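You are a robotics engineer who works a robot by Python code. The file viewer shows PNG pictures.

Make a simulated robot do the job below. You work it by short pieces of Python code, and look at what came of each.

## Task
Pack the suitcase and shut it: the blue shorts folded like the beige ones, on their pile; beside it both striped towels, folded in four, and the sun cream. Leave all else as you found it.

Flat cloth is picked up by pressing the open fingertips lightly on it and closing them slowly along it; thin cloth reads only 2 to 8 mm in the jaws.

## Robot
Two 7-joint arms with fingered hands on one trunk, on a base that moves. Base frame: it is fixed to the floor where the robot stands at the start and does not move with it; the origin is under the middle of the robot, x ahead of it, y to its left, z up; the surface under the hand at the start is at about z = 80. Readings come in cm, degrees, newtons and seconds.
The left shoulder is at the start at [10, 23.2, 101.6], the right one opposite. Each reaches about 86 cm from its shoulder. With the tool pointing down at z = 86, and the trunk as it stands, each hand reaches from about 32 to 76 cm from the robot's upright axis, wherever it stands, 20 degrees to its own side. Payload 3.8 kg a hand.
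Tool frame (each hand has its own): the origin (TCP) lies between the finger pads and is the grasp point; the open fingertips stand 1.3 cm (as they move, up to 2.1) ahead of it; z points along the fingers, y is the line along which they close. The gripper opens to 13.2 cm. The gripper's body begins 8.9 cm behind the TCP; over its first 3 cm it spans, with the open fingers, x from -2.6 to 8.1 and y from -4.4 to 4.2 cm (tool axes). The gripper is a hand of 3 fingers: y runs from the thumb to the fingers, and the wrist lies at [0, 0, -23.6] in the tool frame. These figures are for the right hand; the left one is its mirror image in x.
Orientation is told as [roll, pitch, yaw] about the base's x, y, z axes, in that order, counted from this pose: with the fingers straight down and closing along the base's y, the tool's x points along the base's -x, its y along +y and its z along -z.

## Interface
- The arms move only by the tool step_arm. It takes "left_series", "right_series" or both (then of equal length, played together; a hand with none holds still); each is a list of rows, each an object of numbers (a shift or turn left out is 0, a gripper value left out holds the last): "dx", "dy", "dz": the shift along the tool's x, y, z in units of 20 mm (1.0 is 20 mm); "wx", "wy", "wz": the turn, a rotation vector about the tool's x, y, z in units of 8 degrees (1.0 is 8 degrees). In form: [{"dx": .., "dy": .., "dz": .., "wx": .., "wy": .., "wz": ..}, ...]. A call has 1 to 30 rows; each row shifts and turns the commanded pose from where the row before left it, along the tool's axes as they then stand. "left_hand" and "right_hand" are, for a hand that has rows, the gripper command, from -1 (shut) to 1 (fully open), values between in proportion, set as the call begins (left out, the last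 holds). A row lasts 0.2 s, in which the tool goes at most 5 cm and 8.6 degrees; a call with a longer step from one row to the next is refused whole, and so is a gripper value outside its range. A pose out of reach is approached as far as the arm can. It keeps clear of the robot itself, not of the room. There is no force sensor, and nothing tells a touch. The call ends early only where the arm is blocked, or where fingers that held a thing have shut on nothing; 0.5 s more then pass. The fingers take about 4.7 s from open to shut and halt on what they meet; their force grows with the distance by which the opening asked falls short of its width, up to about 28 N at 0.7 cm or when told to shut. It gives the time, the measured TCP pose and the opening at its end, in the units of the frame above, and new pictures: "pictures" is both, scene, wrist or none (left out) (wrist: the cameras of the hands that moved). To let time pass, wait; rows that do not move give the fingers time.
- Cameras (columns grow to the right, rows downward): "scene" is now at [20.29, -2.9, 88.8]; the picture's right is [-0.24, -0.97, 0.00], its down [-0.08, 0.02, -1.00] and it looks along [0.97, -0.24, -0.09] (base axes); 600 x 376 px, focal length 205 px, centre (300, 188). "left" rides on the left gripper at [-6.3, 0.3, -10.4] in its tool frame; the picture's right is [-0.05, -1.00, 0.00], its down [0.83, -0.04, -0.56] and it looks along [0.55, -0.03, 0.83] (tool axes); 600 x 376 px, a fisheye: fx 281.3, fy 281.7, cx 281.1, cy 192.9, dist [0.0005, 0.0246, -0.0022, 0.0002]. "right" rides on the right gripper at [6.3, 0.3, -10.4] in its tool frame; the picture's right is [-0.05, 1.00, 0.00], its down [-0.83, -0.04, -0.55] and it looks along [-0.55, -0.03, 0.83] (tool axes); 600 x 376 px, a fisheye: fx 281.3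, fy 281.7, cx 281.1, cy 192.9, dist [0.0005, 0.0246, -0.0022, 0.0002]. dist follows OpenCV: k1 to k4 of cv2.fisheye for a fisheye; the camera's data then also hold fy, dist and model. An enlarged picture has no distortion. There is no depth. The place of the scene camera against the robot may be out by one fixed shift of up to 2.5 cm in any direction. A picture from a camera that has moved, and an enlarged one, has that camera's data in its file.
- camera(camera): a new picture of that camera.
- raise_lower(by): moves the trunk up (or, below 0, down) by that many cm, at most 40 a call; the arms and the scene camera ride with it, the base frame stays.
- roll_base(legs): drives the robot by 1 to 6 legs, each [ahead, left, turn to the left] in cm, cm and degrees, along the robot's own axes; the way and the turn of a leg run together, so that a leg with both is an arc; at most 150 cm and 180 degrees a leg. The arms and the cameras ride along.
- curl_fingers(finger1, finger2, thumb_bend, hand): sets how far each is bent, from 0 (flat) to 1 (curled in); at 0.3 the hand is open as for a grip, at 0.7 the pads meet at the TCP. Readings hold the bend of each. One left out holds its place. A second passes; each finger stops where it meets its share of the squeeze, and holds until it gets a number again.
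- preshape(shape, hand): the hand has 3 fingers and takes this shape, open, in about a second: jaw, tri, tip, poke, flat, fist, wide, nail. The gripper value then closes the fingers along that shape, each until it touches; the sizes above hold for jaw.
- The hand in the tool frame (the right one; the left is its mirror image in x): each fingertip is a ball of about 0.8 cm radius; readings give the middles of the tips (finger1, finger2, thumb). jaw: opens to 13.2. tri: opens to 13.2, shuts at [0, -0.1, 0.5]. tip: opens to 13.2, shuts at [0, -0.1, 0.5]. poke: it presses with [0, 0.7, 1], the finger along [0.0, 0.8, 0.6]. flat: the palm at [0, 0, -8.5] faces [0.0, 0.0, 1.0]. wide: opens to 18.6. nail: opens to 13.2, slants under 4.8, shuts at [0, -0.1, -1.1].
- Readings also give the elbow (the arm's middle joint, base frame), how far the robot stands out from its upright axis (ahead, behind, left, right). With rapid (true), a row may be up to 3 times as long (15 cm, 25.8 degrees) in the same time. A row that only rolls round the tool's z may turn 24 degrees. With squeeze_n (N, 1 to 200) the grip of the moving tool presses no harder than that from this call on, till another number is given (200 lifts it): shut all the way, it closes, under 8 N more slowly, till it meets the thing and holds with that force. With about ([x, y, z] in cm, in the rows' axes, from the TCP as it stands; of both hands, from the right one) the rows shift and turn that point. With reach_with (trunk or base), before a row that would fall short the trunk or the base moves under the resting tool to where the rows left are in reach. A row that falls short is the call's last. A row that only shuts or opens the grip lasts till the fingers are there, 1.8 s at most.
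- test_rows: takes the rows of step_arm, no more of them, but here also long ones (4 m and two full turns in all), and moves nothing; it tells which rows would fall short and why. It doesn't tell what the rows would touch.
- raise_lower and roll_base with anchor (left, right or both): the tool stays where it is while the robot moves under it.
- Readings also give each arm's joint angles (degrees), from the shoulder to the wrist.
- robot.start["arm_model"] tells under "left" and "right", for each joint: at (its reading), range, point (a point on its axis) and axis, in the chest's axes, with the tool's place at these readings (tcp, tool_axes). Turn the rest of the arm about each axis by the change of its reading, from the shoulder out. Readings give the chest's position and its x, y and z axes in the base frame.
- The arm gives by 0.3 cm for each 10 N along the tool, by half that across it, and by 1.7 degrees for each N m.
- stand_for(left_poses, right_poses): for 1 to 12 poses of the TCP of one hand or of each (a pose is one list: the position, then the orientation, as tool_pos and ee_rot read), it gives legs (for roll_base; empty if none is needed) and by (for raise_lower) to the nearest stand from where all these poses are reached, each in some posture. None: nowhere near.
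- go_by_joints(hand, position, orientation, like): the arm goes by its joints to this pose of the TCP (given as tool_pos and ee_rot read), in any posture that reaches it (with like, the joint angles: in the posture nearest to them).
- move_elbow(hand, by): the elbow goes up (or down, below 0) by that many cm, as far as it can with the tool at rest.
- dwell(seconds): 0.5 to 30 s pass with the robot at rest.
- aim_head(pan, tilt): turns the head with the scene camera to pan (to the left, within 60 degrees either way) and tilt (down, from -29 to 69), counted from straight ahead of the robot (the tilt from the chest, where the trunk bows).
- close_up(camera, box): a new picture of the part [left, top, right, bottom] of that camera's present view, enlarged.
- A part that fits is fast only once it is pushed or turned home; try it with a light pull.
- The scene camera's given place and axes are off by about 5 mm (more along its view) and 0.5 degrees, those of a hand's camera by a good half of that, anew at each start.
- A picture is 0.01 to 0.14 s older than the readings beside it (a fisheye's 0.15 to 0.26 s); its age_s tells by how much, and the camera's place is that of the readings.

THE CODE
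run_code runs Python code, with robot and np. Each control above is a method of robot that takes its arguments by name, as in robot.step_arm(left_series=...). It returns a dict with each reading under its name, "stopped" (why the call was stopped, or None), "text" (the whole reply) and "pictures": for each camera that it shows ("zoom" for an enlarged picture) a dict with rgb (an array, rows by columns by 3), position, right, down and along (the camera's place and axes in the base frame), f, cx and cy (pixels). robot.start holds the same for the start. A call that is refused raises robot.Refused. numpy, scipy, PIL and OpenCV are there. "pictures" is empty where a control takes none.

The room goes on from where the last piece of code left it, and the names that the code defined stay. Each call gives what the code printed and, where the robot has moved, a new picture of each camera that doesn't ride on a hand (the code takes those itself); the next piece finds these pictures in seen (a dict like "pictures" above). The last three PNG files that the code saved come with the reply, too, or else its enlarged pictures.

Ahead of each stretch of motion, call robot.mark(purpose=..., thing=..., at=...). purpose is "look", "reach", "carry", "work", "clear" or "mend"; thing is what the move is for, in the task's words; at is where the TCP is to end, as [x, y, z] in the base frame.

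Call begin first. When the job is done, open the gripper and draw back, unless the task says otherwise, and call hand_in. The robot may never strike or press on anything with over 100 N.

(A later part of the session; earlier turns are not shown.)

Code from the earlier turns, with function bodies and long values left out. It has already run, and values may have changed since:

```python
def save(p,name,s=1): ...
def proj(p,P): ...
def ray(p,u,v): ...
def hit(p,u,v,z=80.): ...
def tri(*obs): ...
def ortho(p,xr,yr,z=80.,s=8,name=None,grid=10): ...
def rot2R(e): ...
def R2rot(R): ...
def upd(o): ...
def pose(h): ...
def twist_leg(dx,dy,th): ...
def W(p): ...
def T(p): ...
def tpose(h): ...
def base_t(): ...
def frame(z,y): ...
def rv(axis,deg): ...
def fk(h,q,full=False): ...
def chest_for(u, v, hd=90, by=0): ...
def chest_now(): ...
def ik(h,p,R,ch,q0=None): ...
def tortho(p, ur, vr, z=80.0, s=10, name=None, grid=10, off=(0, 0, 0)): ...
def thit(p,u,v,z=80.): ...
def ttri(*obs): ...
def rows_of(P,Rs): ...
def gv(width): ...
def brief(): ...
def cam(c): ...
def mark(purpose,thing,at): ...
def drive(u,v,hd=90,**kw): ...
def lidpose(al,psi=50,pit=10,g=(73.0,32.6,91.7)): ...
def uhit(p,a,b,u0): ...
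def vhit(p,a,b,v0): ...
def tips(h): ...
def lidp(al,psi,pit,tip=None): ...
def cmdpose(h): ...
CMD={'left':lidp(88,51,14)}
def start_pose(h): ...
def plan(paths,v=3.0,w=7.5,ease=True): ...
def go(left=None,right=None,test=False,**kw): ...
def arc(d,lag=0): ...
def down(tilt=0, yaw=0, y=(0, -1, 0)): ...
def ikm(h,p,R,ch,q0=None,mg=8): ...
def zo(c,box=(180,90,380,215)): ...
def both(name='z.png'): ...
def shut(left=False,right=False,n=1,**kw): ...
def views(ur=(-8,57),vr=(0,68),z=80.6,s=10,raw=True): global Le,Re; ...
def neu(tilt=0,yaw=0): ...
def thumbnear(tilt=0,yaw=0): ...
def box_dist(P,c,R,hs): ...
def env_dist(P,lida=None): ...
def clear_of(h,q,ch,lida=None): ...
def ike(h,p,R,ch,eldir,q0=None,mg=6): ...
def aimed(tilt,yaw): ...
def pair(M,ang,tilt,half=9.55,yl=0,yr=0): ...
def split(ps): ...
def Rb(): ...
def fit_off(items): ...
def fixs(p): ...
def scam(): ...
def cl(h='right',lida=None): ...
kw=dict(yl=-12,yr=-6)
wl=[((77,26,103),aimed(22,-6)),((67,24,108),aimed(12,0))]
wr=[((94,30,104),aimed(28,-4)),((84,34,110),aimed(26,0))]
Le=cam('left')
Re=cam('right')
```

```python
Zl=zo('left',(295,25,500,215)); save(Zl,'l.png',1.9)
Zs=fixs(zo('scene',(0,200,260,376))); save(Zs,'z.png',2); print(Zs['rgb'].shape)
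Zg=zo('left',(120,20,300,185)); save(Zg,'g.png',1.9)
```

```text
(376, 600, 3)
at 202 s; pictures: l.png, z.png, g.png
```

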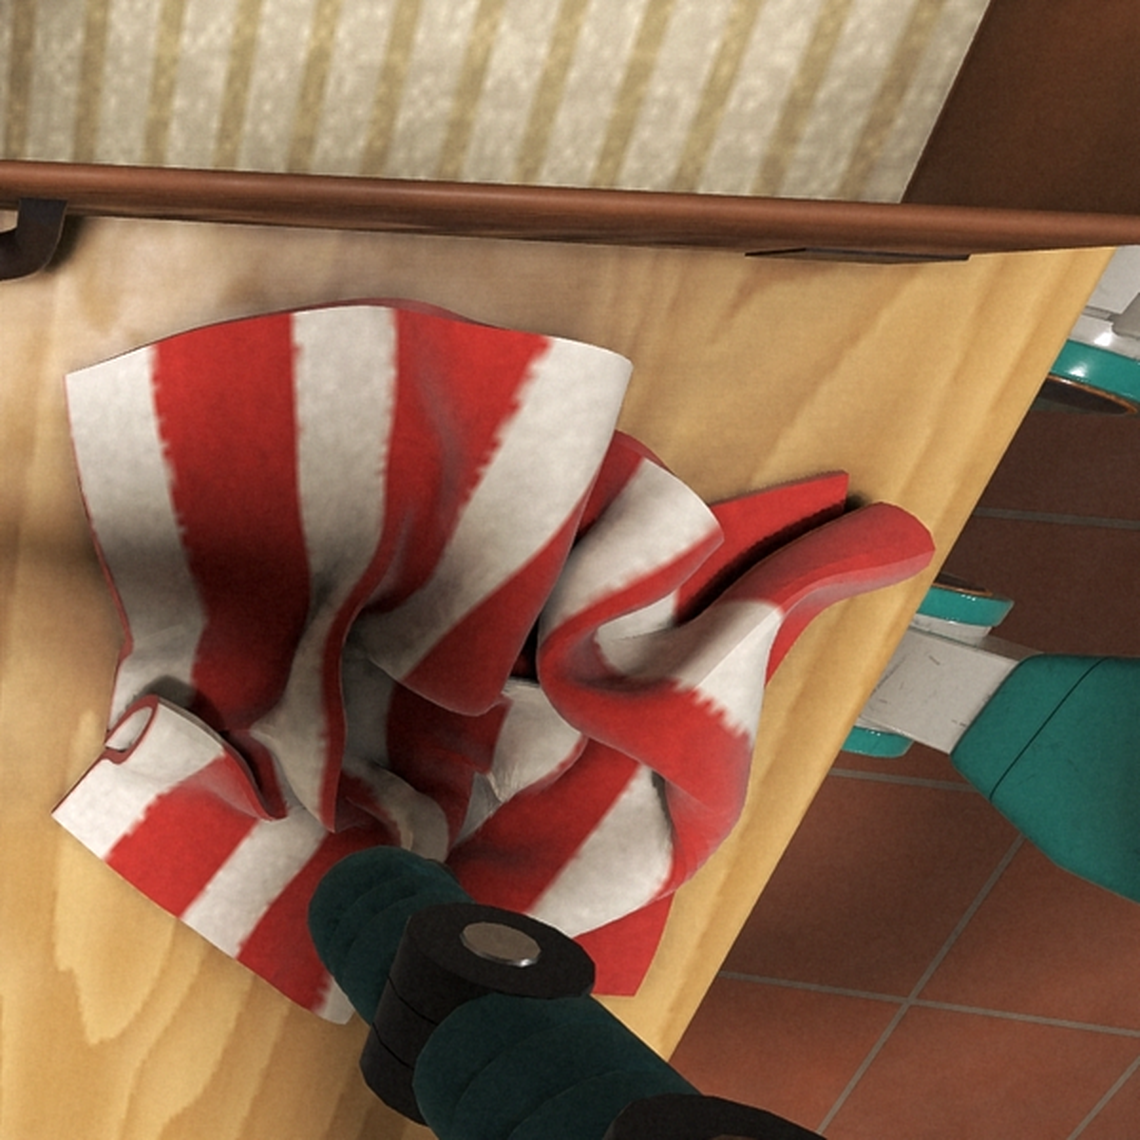

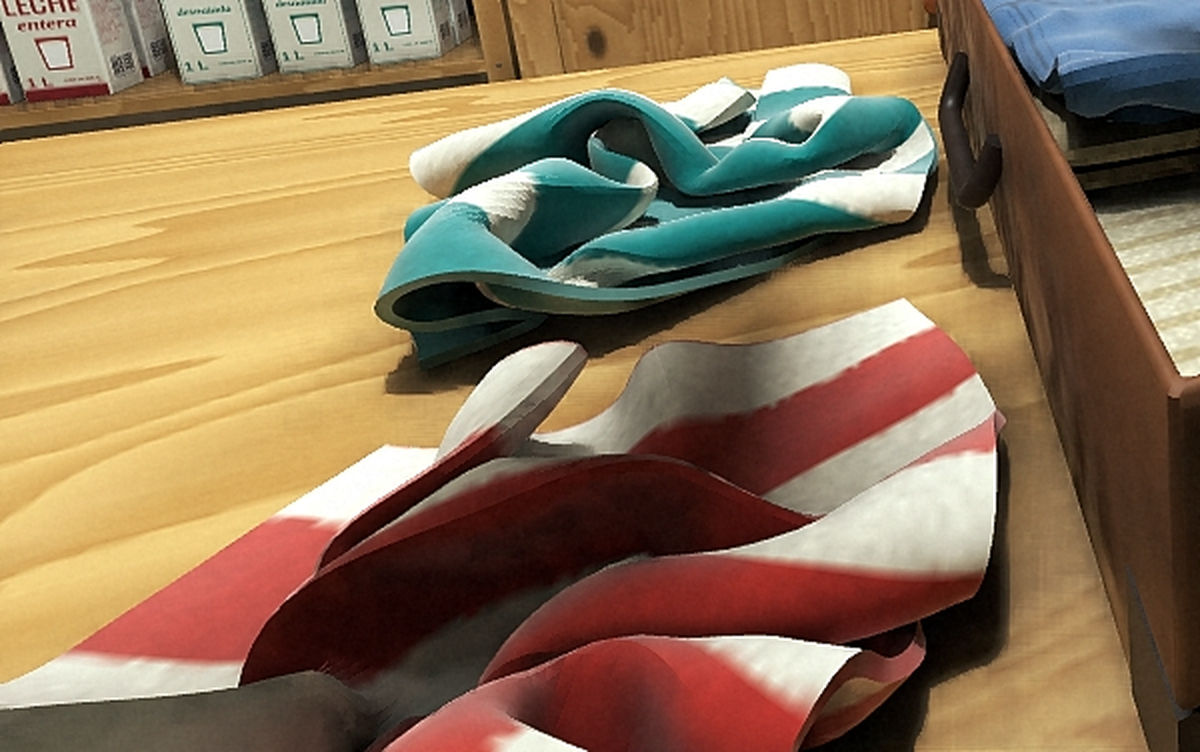

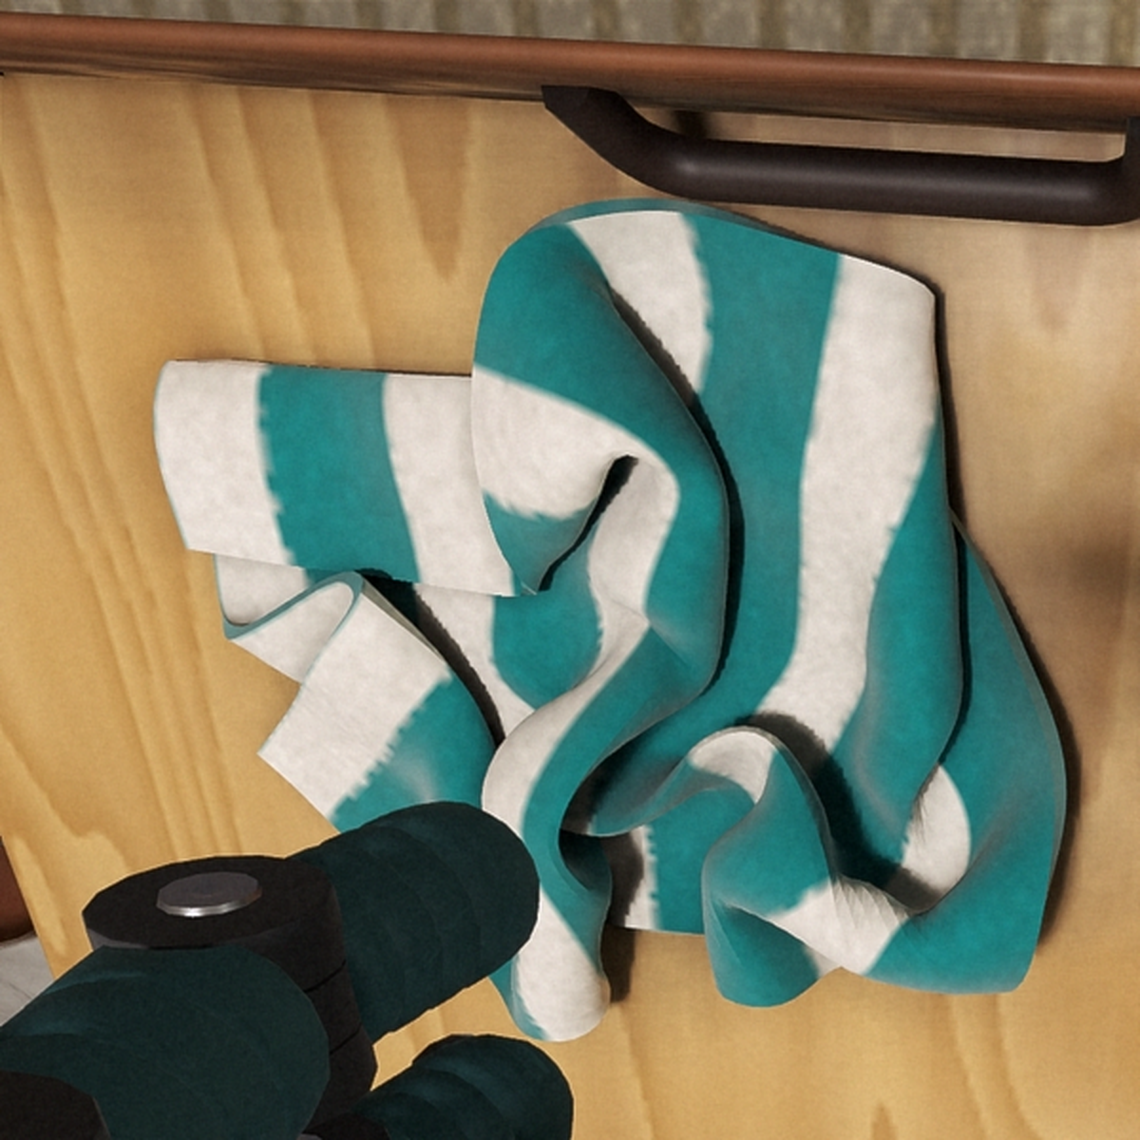

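```python
print('left c',ttri((Zl,52/1.9,816/1.9),(Zs,386/2,446/2)), thit(Zl,52/1.9,816/1.9,80.5))
print('right c',ttri((Zl,66/1.9,376/1.9),(Zs,905/2,298/2)))
print('pleat top',ttri((Zl,155/1.9,700/1.9),(Zs,582/2,347/2)))
print('left edge pts',thit(Zl,105/1.9,860/1.9,80.5),thit(Zl,183/1.9,917/1.9,80.5),thit(Zl,238/1.9,957/1.9,80.5),thit(Zl,105/1.9,755/1.9,80.5))
print('right edge', ttri((Zl,152/1.9,347/1.9),(Zs,938/2,328/2)),ttri((Zl,293/1.9,314/1.9),(Zs,977/2,372/2)), thit(Zl,90/1.9,530/1.9,81))
print('near corners',thit(Zl,636/1.9,995/1.9,80.5),thit(Zl,847/1.9,471/1.9,80.5))
```

```text
left c (array([55.54, 25.07, 79.91]), [0.24, 0.24]) [56.06 25.06 80.5 ]
right c (array([70.7 , 26.3 , 80.11]), [0.17, 0.17])
pleat top (array([61.8 , 21.9 , 83.61]), [0.27, 0.27])
left edge pts [54.51 22.79 80.5 ] [52.5  19.39 80.5 ] [51.05 16.93 80.5 ] [58.79 23.37 80.5 ]
right edge (array([71.69, 23.75, 80.08]), [0.12, 0.12]) (array([72.74, 19.81, 80.6 ]), [0.17, 0.17]) [66.59 24.9  81.  ]
near corners [52.03  2.28 80.5 ] [70.04  3.64 80.5 ]
at 202 s; pictures: none, as the robot has not moved
```

```python
mark('reach','red striped towel',(56.4,22.3,81.3))
drive(43,-27.5,90); CMD.clear()
o=upd(robot.aim_head(pan=-5,tilt=22))
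gL=np.array([56.35,22.3,81.3]); RL=aimed(0,-33)
wl=[(gL+[-4,0,14],aimed(3,-25)),(gL+[0,0,6],RL)]; wr=[((70,30,105),aimed(10,8)),((72,25,100),aimed(3,15))]
r=go(left=wl,right=wr,test=True)
if 'every row is in reach' in r['text']:
    go(left=wl,right=wr,lg=gv(4.5),rg=gv(4.5),v=2.5)
    Le=cam('left'); save(Le,'l.png',1.6); tortho(Le,(44,70),(10,34),z=80.5,s=28,grid=2,name='o.png'); print(T(tips('left')).round(2))
```

```text
drive: [ 42.9 -27.   89.2] None head pan, tilt: [-15.0, 12.0]
12 rows; every row is in reach
left fingertips at the last pose, as now bent (base frame): [[99.0, -25.7, 86.7], [97.1, -24.2, 86.8], [91.5, -33.4, 86.8]]
right fingertips at the last pose, as now bent (base frame): [[108.5, -22.7, 99.9], [110.9, -22.2, 99.9], [111.6, -32.9, 99.4]]
left [56.36 22.2  87.32] z [ 0. -0. -1.] y [ 0.55  0.84 -0.  ] w 4.46 q [115, 12, -88, 61, -79, 79, -141] elb [ 29.  10. 116.]
right [ 72.    25.   100.02] z [-0.01  0.05 -1.  ] y [-0.26  0.97  0.05] w 4.45 q [90, 72, -50, 96, 92, -102, 29] elb [ 90.   1. 116.]
t 209.5 base [ 42.8 -27.   89.2] chest z 113.35 stopped: None
[[58.95 23.95 86.82]
 [56.98 25.37 86.84]
 [54.63 19.66 86.96]]
at 210 s; pictures: scene, l.png, o.png
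```

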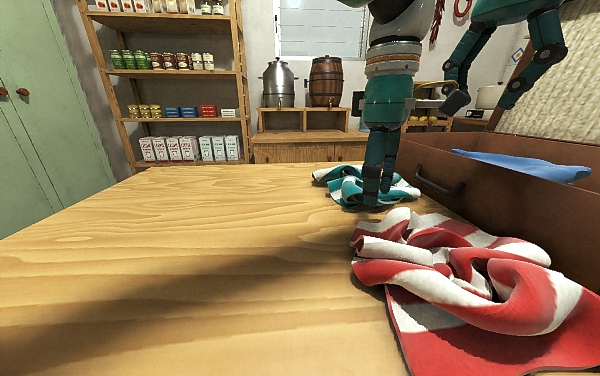

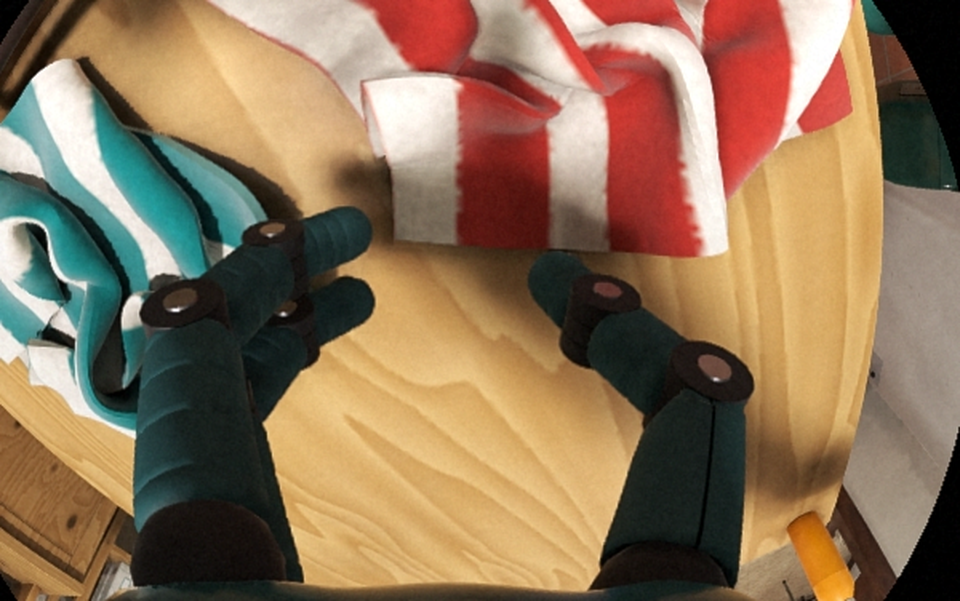

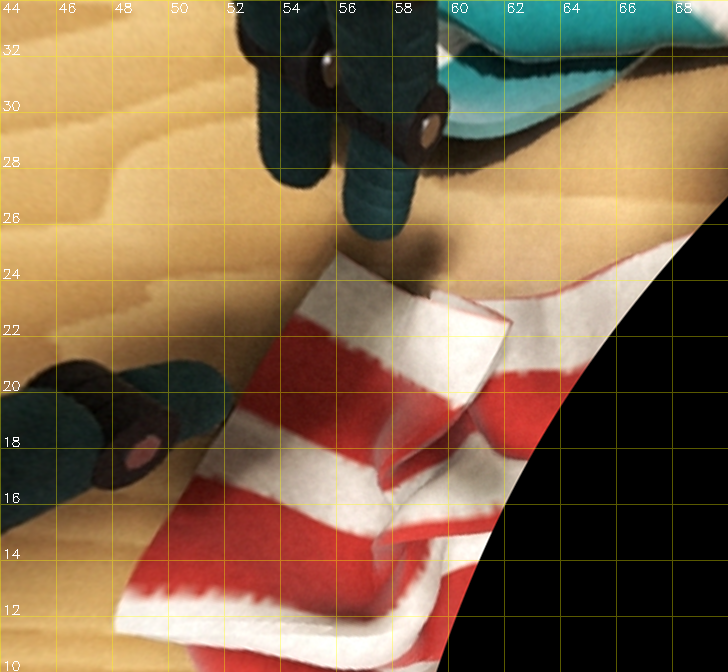

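```python
gL=np.array([56.55,22.55,81.25])
go(left=[(gL+[0,0,2.5],RL),(gL,RL)],v=[2,1],quiet=True); print(T(tips('left')).round(2))
shut(left=True); brief(); save(zo('left'),'l.png',1.3)
```

```text
[[59.14 24.24 81.09]
 [57.18 25.65 81.12]
 [54.83 19.95 81.24]]
left [56.58 22.47 81.5 ] z [-0. -0. -1.] y [ 0.55  0.84 -0.  ] w 1.03 q [110, 8, -91, 56, -82, 75, -143] elb [ 30.  10. 112.]
right [ 72.    24.98 100.07] z [-0.01  0.05 -1.  ] y [-0.26  0.97  0.05] w 4.45 q [90, 72, -50, 96, 92, -102, 29] elb [ 90.   1. 116.]
t 213.6 base [ 42.8 -27.   89.2] chest z 113.35 stopped: None
at 214 s; pictures: scene, l.png
```

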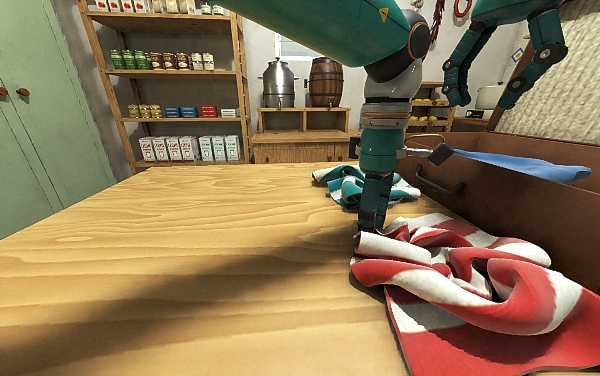

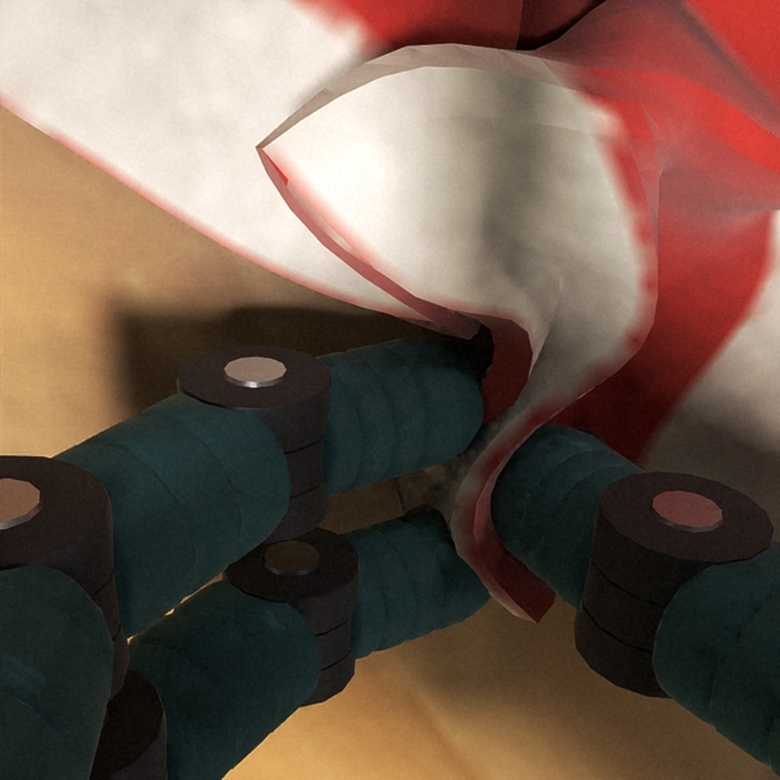

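```python
mark('reach','red striped towel',(68,23,81.3))
go(left=[((55,22.5,84),aimed(0,-28)),((44,23.5,85),aimed(0,-3))],right=[((71.5,25,98),aimed(2,15)),((68,23.3,90),aimed(0,12))],v=2)
Re=cam('right'); save(Re,'r.png',1.6); tortho(Re,(52,78),(10,34),z=80.5,s=28,grid=2,name='o.png'); print(T(tips('right')).round(2))
Le=cam('left'); save(Le,'l.png',1.4)
```

```text
left [43.98 23.43 84.98] z [ 0.  0. -1.] y [0.06 1.   0.  ] w 0.92 q [112, 33, -93, 82, -81, 73, -111] elb [ 18.  12. 117.]
right [68.04 23.27 90.09] z [-0.01  0.   -1.  ] y [-0.21  0.98  0.  ] w 4.45 q [82, 66, -54, 100, 86, -95, 39] elb [ 89.   2. 111.]
t 216.1 base [ 42.8 -27.   89.2] chest z 113.39 stopped: None
[[66.26 25.93 89.62]
 [68.52 26.56 89.53]
 [68.68 20.18 89.67]]
at 216 s; pictures: scene, r.png, o.png, l.png
```

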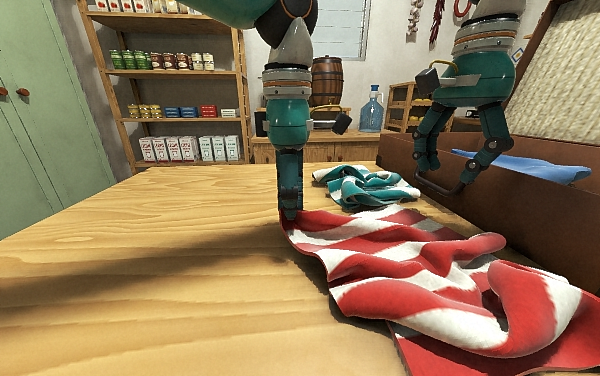

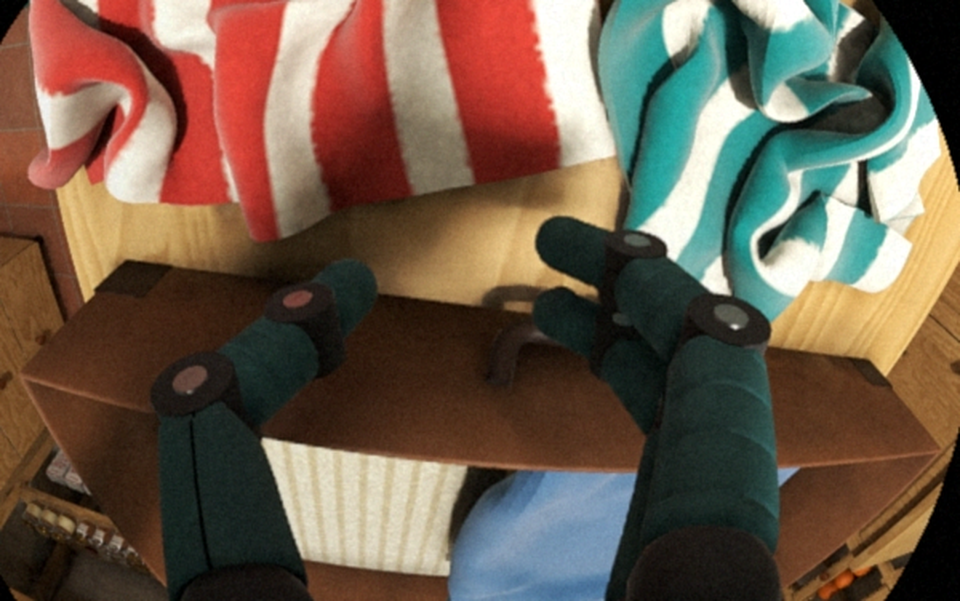

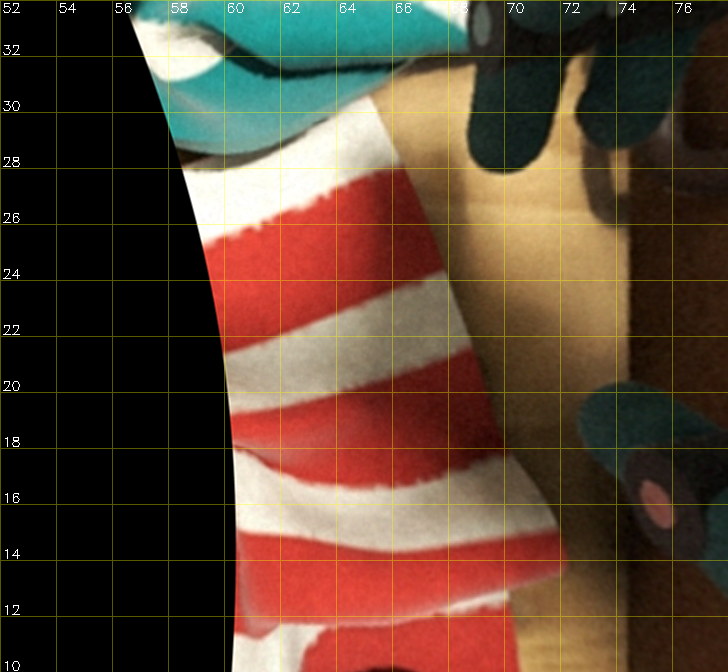

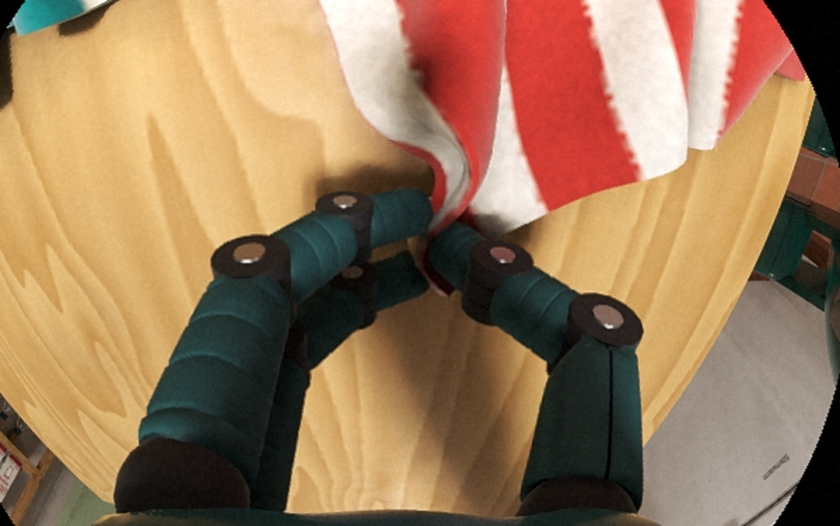

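```python
go(left=[((38,18.5,84.5),aimed(0,8)),((30,16,84.5),aimed(0,12))],right=[((61,23,90),aimed(0,15)),((51,21,89),aimed(0,15))],v=2)
Re=cam('right'); save(Re,'r.png',1.6); tortho(Re,(38,64),(8,32),z=80.5,s=28,grid=2,name='o.png'); print(T(tips('right')).round(2))
```

```text
left [29.99 15.95 84.47] z [ 0.  0. -1.] y [-0.21  0.98  0.  ] w 0.92 q [110, 59, -98, 115, -88, 67, -90] elb [  4.   7. 120.]
right [51.11 20.93 89.07] z [ 0.01  0.   -1.  ] y [-0.26  0.97  0.  ] w 4.45 q [91, 44, -60, 99, 82, -98, 57] elb [ 78.   9. 109.]
t 218.7 base [ 42.8 -27.   89.2] chest z 113.42 stopped: None
[[49.2  23.48 88.57]
 [51.42 24.24 88.52]
 [51.91 17.87 88.66]]
at 219 s; pictures: scene, r.png, o.png
```

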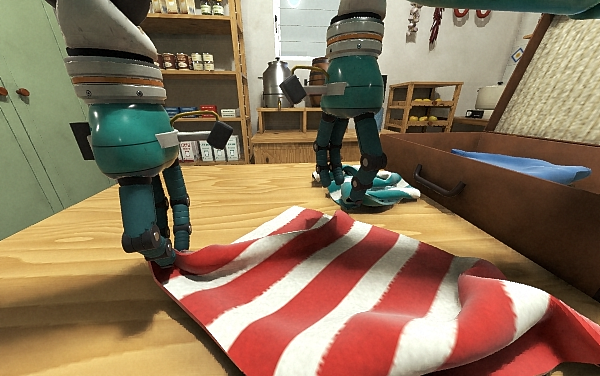

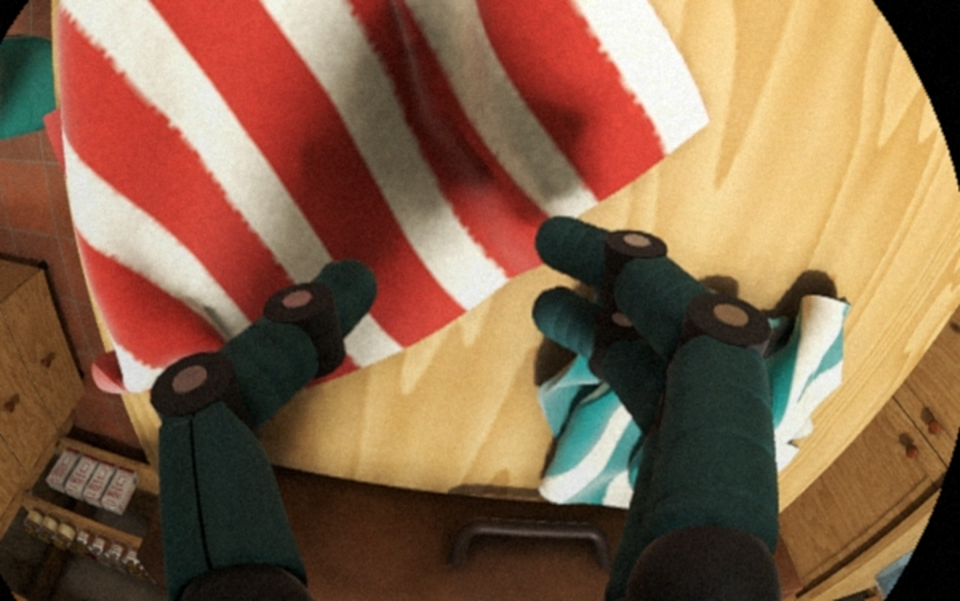

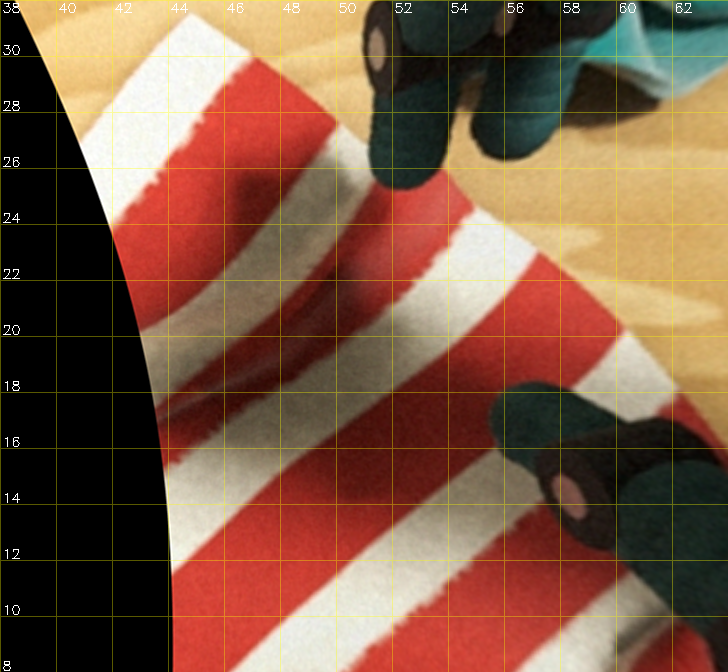

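```python
gR=np.array([45.15,28.7,81.25]); RR=aimed(0,50)
go(left=[((30,16,84.5),aimed(0,0)),((30,16,84.5),aimed(0,-6))],right=[((47,27,88.5),aimed(0,38)),(gR+[0,0,4.5],RR)],v=2,quiet=True)
Re=cam('right'); tortho(Re,(34,56),(18,40),z=80.5,s=28,grid=2,name='o.png'); print(T(tips('right')).round(2)); brief()
```

```text
[[42.12 29.62 85.39]
 [43.49 31.52 85.31]
 [47.58 26.6  85.48]]
left [29.98 15.98 84.46] z [ 0.  0. -1.] y [0.1  0.99 0.  ] w 0.88 q [109, 59, -97, 115, -89, 68, -108] elb [  4.   7. 119.]
right [45.16 28.64 85.88] z [ 0. -0. -1.] y [-0.77  0.64 -0.  ] w 4.45 q [96, 29, -65, 70, 79, -92, 9] elb [ 69.  11. 109.]
t 220.7 base [ 42.8 -27.   89.2] chest z 113.42 stopped: None
at 221 s; pictures: scene, o.png
```

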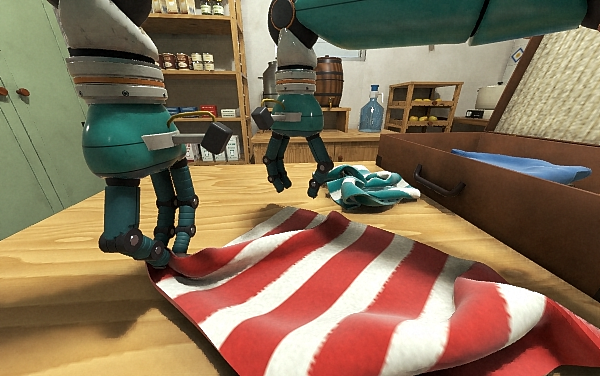

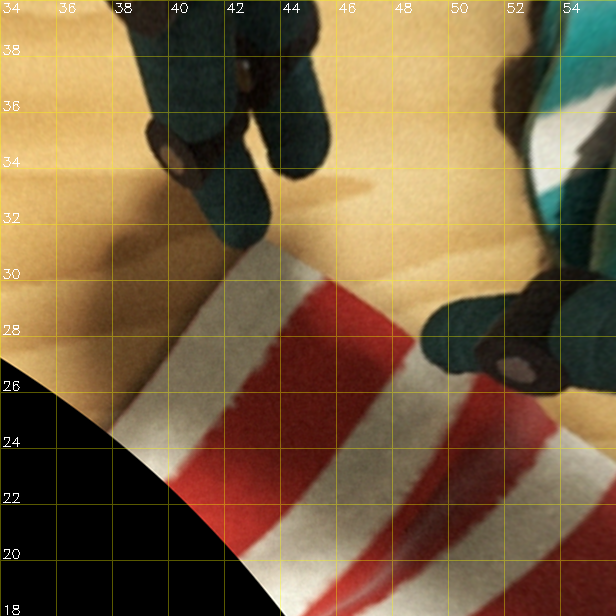

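```python
gR=np.array([43.75,28.7,81.25])
go(right=[(gR+[0,0,2.2],RR),(gR,RR)],v=[1.5,1],quiet=True); print(T(tips('right')).round(2))
shut(right=True); brief(); save(zo('right'),'l.png',1.3)
```

```text
[[40.72 29.6  81.17]
 [42.1  31.5  81.09]
 [46.17 26.57 81.26]]
left [30.   15.94 84.47] z [ 0.  0. -1.] y [0.1  0.99 0.  ] w 0.88 q [109, 59, -97, 115, -89, 68, -108] elb [  4.   7. 119.]
right [43.83 28.62 81.58] z [ 0. -0. -1.] y [-0.77  0.64 -0.  ] w 0.43 q [93, 25, -67, 66, 76, -89, 8] elb [ 68.  11. 107.]
t 224.4 base [ 42.8 -27.   89.2] chest z 113.41 stopped: None
at 225 s; pictures: scene, l.png
```

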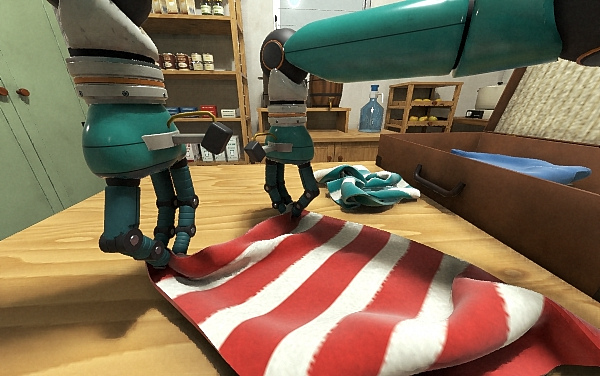

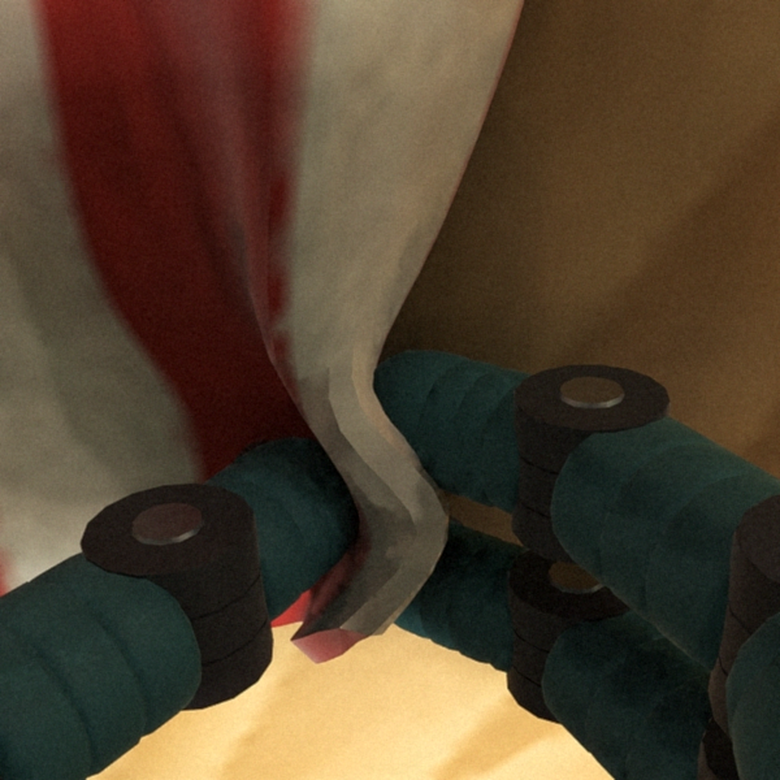

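```python
mark('work','red striped towel',(25,14,84))
wl,wr=split([pair((37,22,90),36,3,half=9.7,yl=-25,yr=5),pair((36.5,21,102),18,12,half=9.9,yl=-8),pair((35.5,20.5,114),5,28,half=10),pair((35,20,123),0,40,half=10)])
r=go(left=wl,right=wr,test=True)
if 'every row is in reach' in r['text']:
    go(left=wl,right=wr,v=2.8)
    o=upd(robot.aim_head(pan=12,tilt=5)); S9=fixs(o['pictures']['scene']); save(S9,'s.png',2)
    Le=cam('left'); Re=cam('right'); save(Le,'l.png',1.4); save(Re,'r.png',1.4)
```

```text
16 rows; every row is in reach
left fingertips at the last pose, as now bent (base frame): [[64.5, -28.9, 122.5], [62.1, -29.0, 122.4], [63.2, -30.1, 121.7]]
right fingertips at the last pose, as now bent (base frame): [[82.2, -29.9, 122.9], [84.5, -30.1, 122.9], [83.2, -31.3, 122.0]]
left [ 24.95  19.96 123.01] z [ 0.    0.65 -0.76] y [0.   0.76 0.65] w 0.76 q [146, 81, -81, 120, -84, 88, -109] elb [ -2.  -5. 133.]
right [ 45.08  19.93 123.16] z [-0.    0.64 -0.77] y [0.   0.77 0.64] w 0.32 q [139, 50, -67, 106, 88, -100, 86] elb [ 74.   4. 134.]
t 228.5 base [ 42.8 -27.   89.2] chest z 113.43 stopped: None
at 231 s; pictures: scene, s.png, l.png, r.png
```

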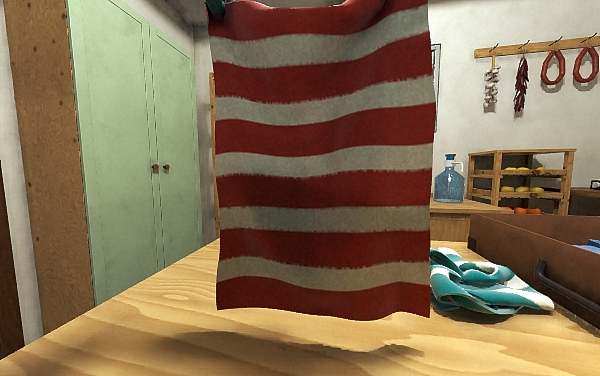

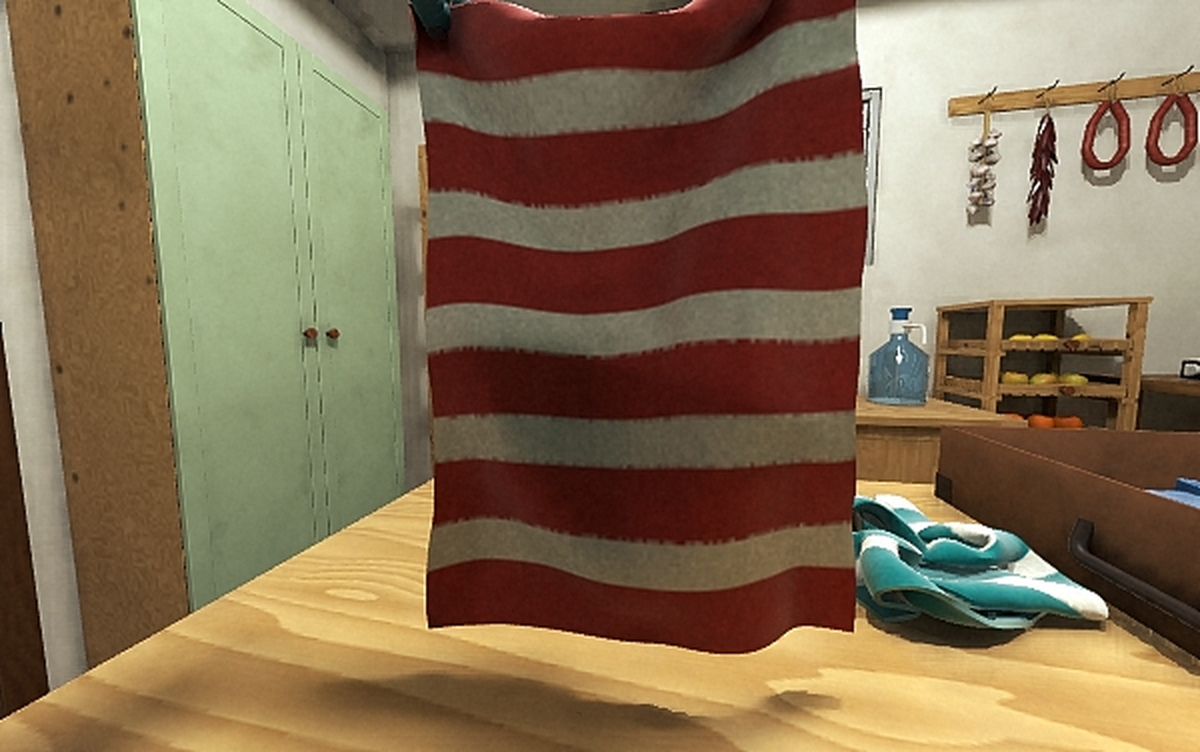

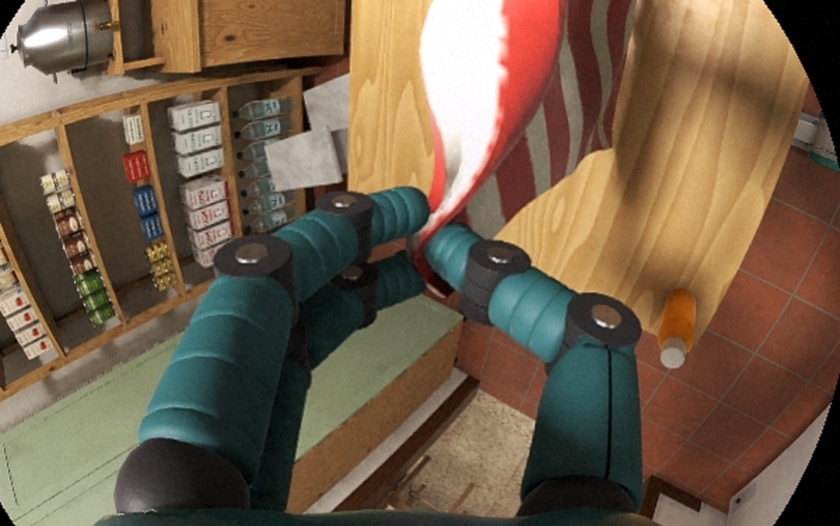

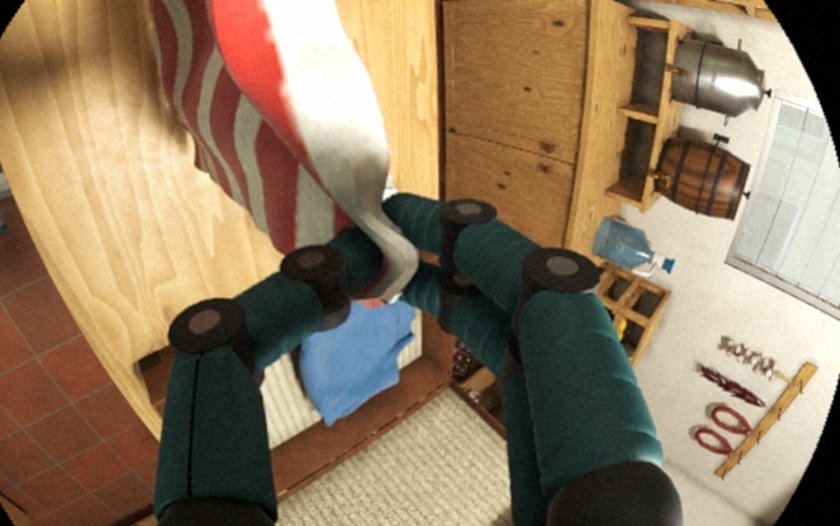

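```python
print(ttri((Le,612/1.4,150/1.4),(S9,428/2,628/2)),ttri((Re,196/1.4,165/1.4),(S9,853/2,632/2)))
for a in((412,45),(428,240),(432,470),(858,60),(866,208),(856,465)): print(a,vhit(S9,a[0]/2,a[1]/2,21))
```

```text
(array([21.38, 19.79, 81.8 ]), [0.63, 0.63]) (array([49.76, 21.63, 84.26]), [0.32, 0.32])
(412, 45) [ 20.26  21.   122.5 ]
(428, 240) [ 20.94  21.   109.6 ]
(432, 470) [20.59 21.   93.06]
(858, 60) [ 47.78  21.   118.02]
(866, 208) [ 48.59  21.   110.05]
(856, 465) [48.82 21.   95.2 ]
at 231 s; pictures: none, as the robot has not moved
```

```python
H=11.0
wl,wr=split([pair((34.7,14,123),0,40,half=H),pair((34.7,14,120),0,40,half=H),pair((34.7,21,118.8),0,38,half=H),pair((34.7,28,112),0,35,half=H),pair((34.7,33,104),0,32,half=H),pair((34.7,34.5,100),0,32,half=H)])
r=go(left=wl,right=wr,test=True)
if 'every row is in reach' in r['text']:
    go(left=wl,right=wr,v=2.0)
    o=upd(robot.aim_head(pan=12,tilt=22)); S9=fixs(o['pictures']['scene']); save(S9,'s.png',2)
    views(ur=(10,60),vr=(0,45),z=80.4,s=13,raw=False)
```

```text
15 rows; every row is in reach
left fingertips at the last pose, as now bent (base frame): [[64.4, -14.3, 99.4], [62.0, -14.4, 99.5], [63.1, -15.7, 98.9]]
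right fingertips at the last pose, as now bent (base frame): [[84.0, -15.6, 99.8], [86.4, -15.7, 99.9], [85.1, -17.0, 99.1]]
left [23.67 34.55 99.93] z [ 0.    0.53 -0.85] y [-0.    0.85  0.53] w 0.76 q [119, 69, -94, 104, -103, 64, -113] elb [  0.   4. 125.]
right [ 45.74  34.4  100.11] z [-0.    0.53 -0.85] y [0.   0.85 0.53] w 0.32 q [116, 43, -82, 91, 71, -77, 78] elb [ 73.  10. 122.]
t 237.1 base [ 42.8 -27.   89.2] chest z 113.4 stopped: None
at 238 s; pictures: scene, s.png, o.png
```

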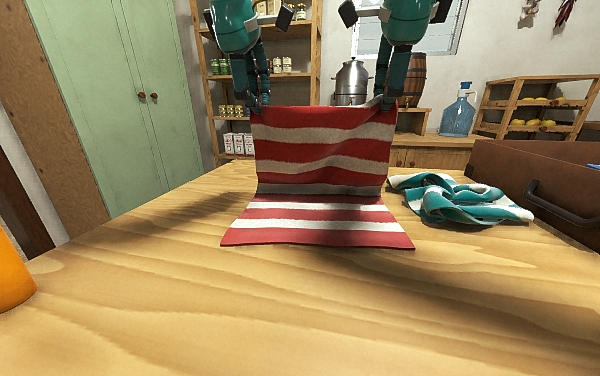

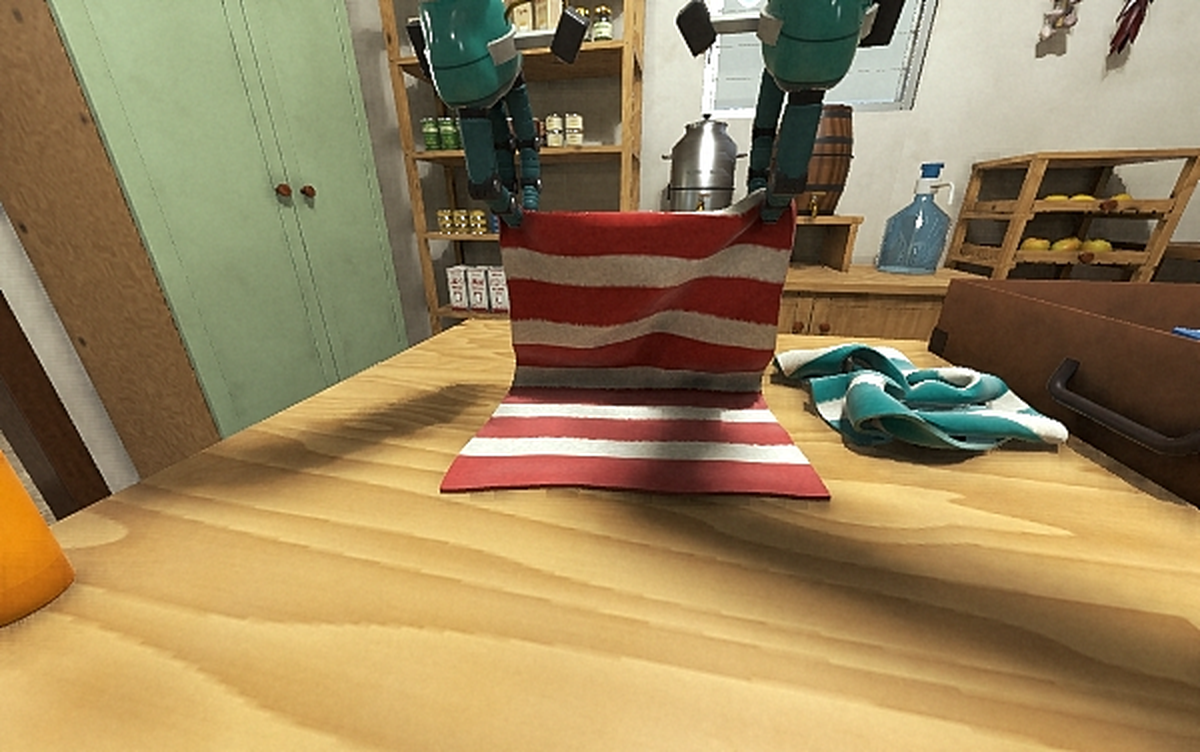

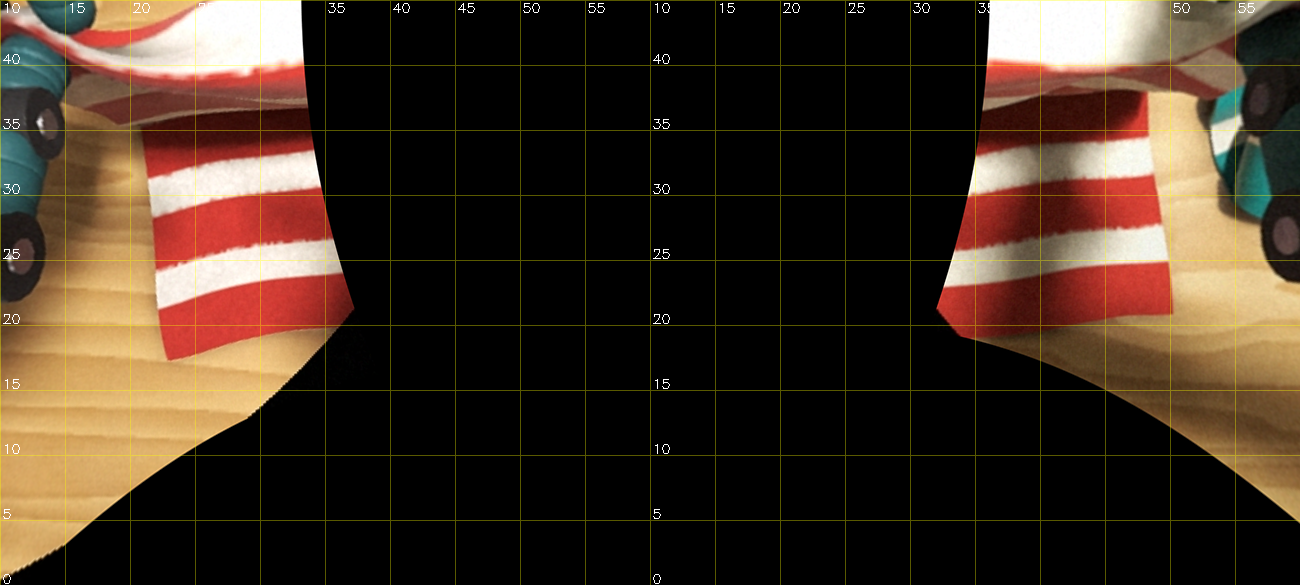

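```python
H=11.15
wl,wr=split([pair((34.8,35.5,97.5),3,38,half=H),pair((35.5,32,93),5,48,half=H),pair((36.2,26.5,87.5),6,55,half=H),pair((36.7,22.4,84.3),6,52,half=H)])
r=go(left=wl,right=wr,test=True)
if 'every row is in reach' in r['text']:
    go(left=wl,right=wr,v=1.6)
    save(fixs(zo('scene',(170,130,470,300))),'s.png',2)
    Le=cam('left'); Re=cam('right'); save(Le,'l.png',1.4); save(Re,'r.png',1.4)
```

```text
9 rows; every row is in reach
left fingertips at the last pose, as now bent (base frame): [[65.3, -27.4, 83.8], [62.9, -27.8, 83.7], [64.1, -28.7, 82.7]]
right fingertips at the last pose, as now bent (base frame): [[85.2, -26.7, 84.3], [87.6, -26.6, 84.3], [86.4, -27.7, 83.2]]
left [25.67 21.16 84.29] z [-0.08  0.79 -0.61] y [-0.06  0.61  0.79] w 0.7 q [104, 57, -115, 136, -164, 87, -51] elb [  3.   8. 116.]
right [47.81 23.49 84.4 ] z [-0.08  0.78 -0.61] y [-0.07  0.61  0.79] w 0.32 q [96, 44, -97, 124, 18, -85, 111] elb [ 77.   9. 110.]
t 242.4 base [ 42.8 -27.   89.2] chest z 113.38 stopped: None
at 243 s; pictures: scene, s.png, l.png, r.png
```

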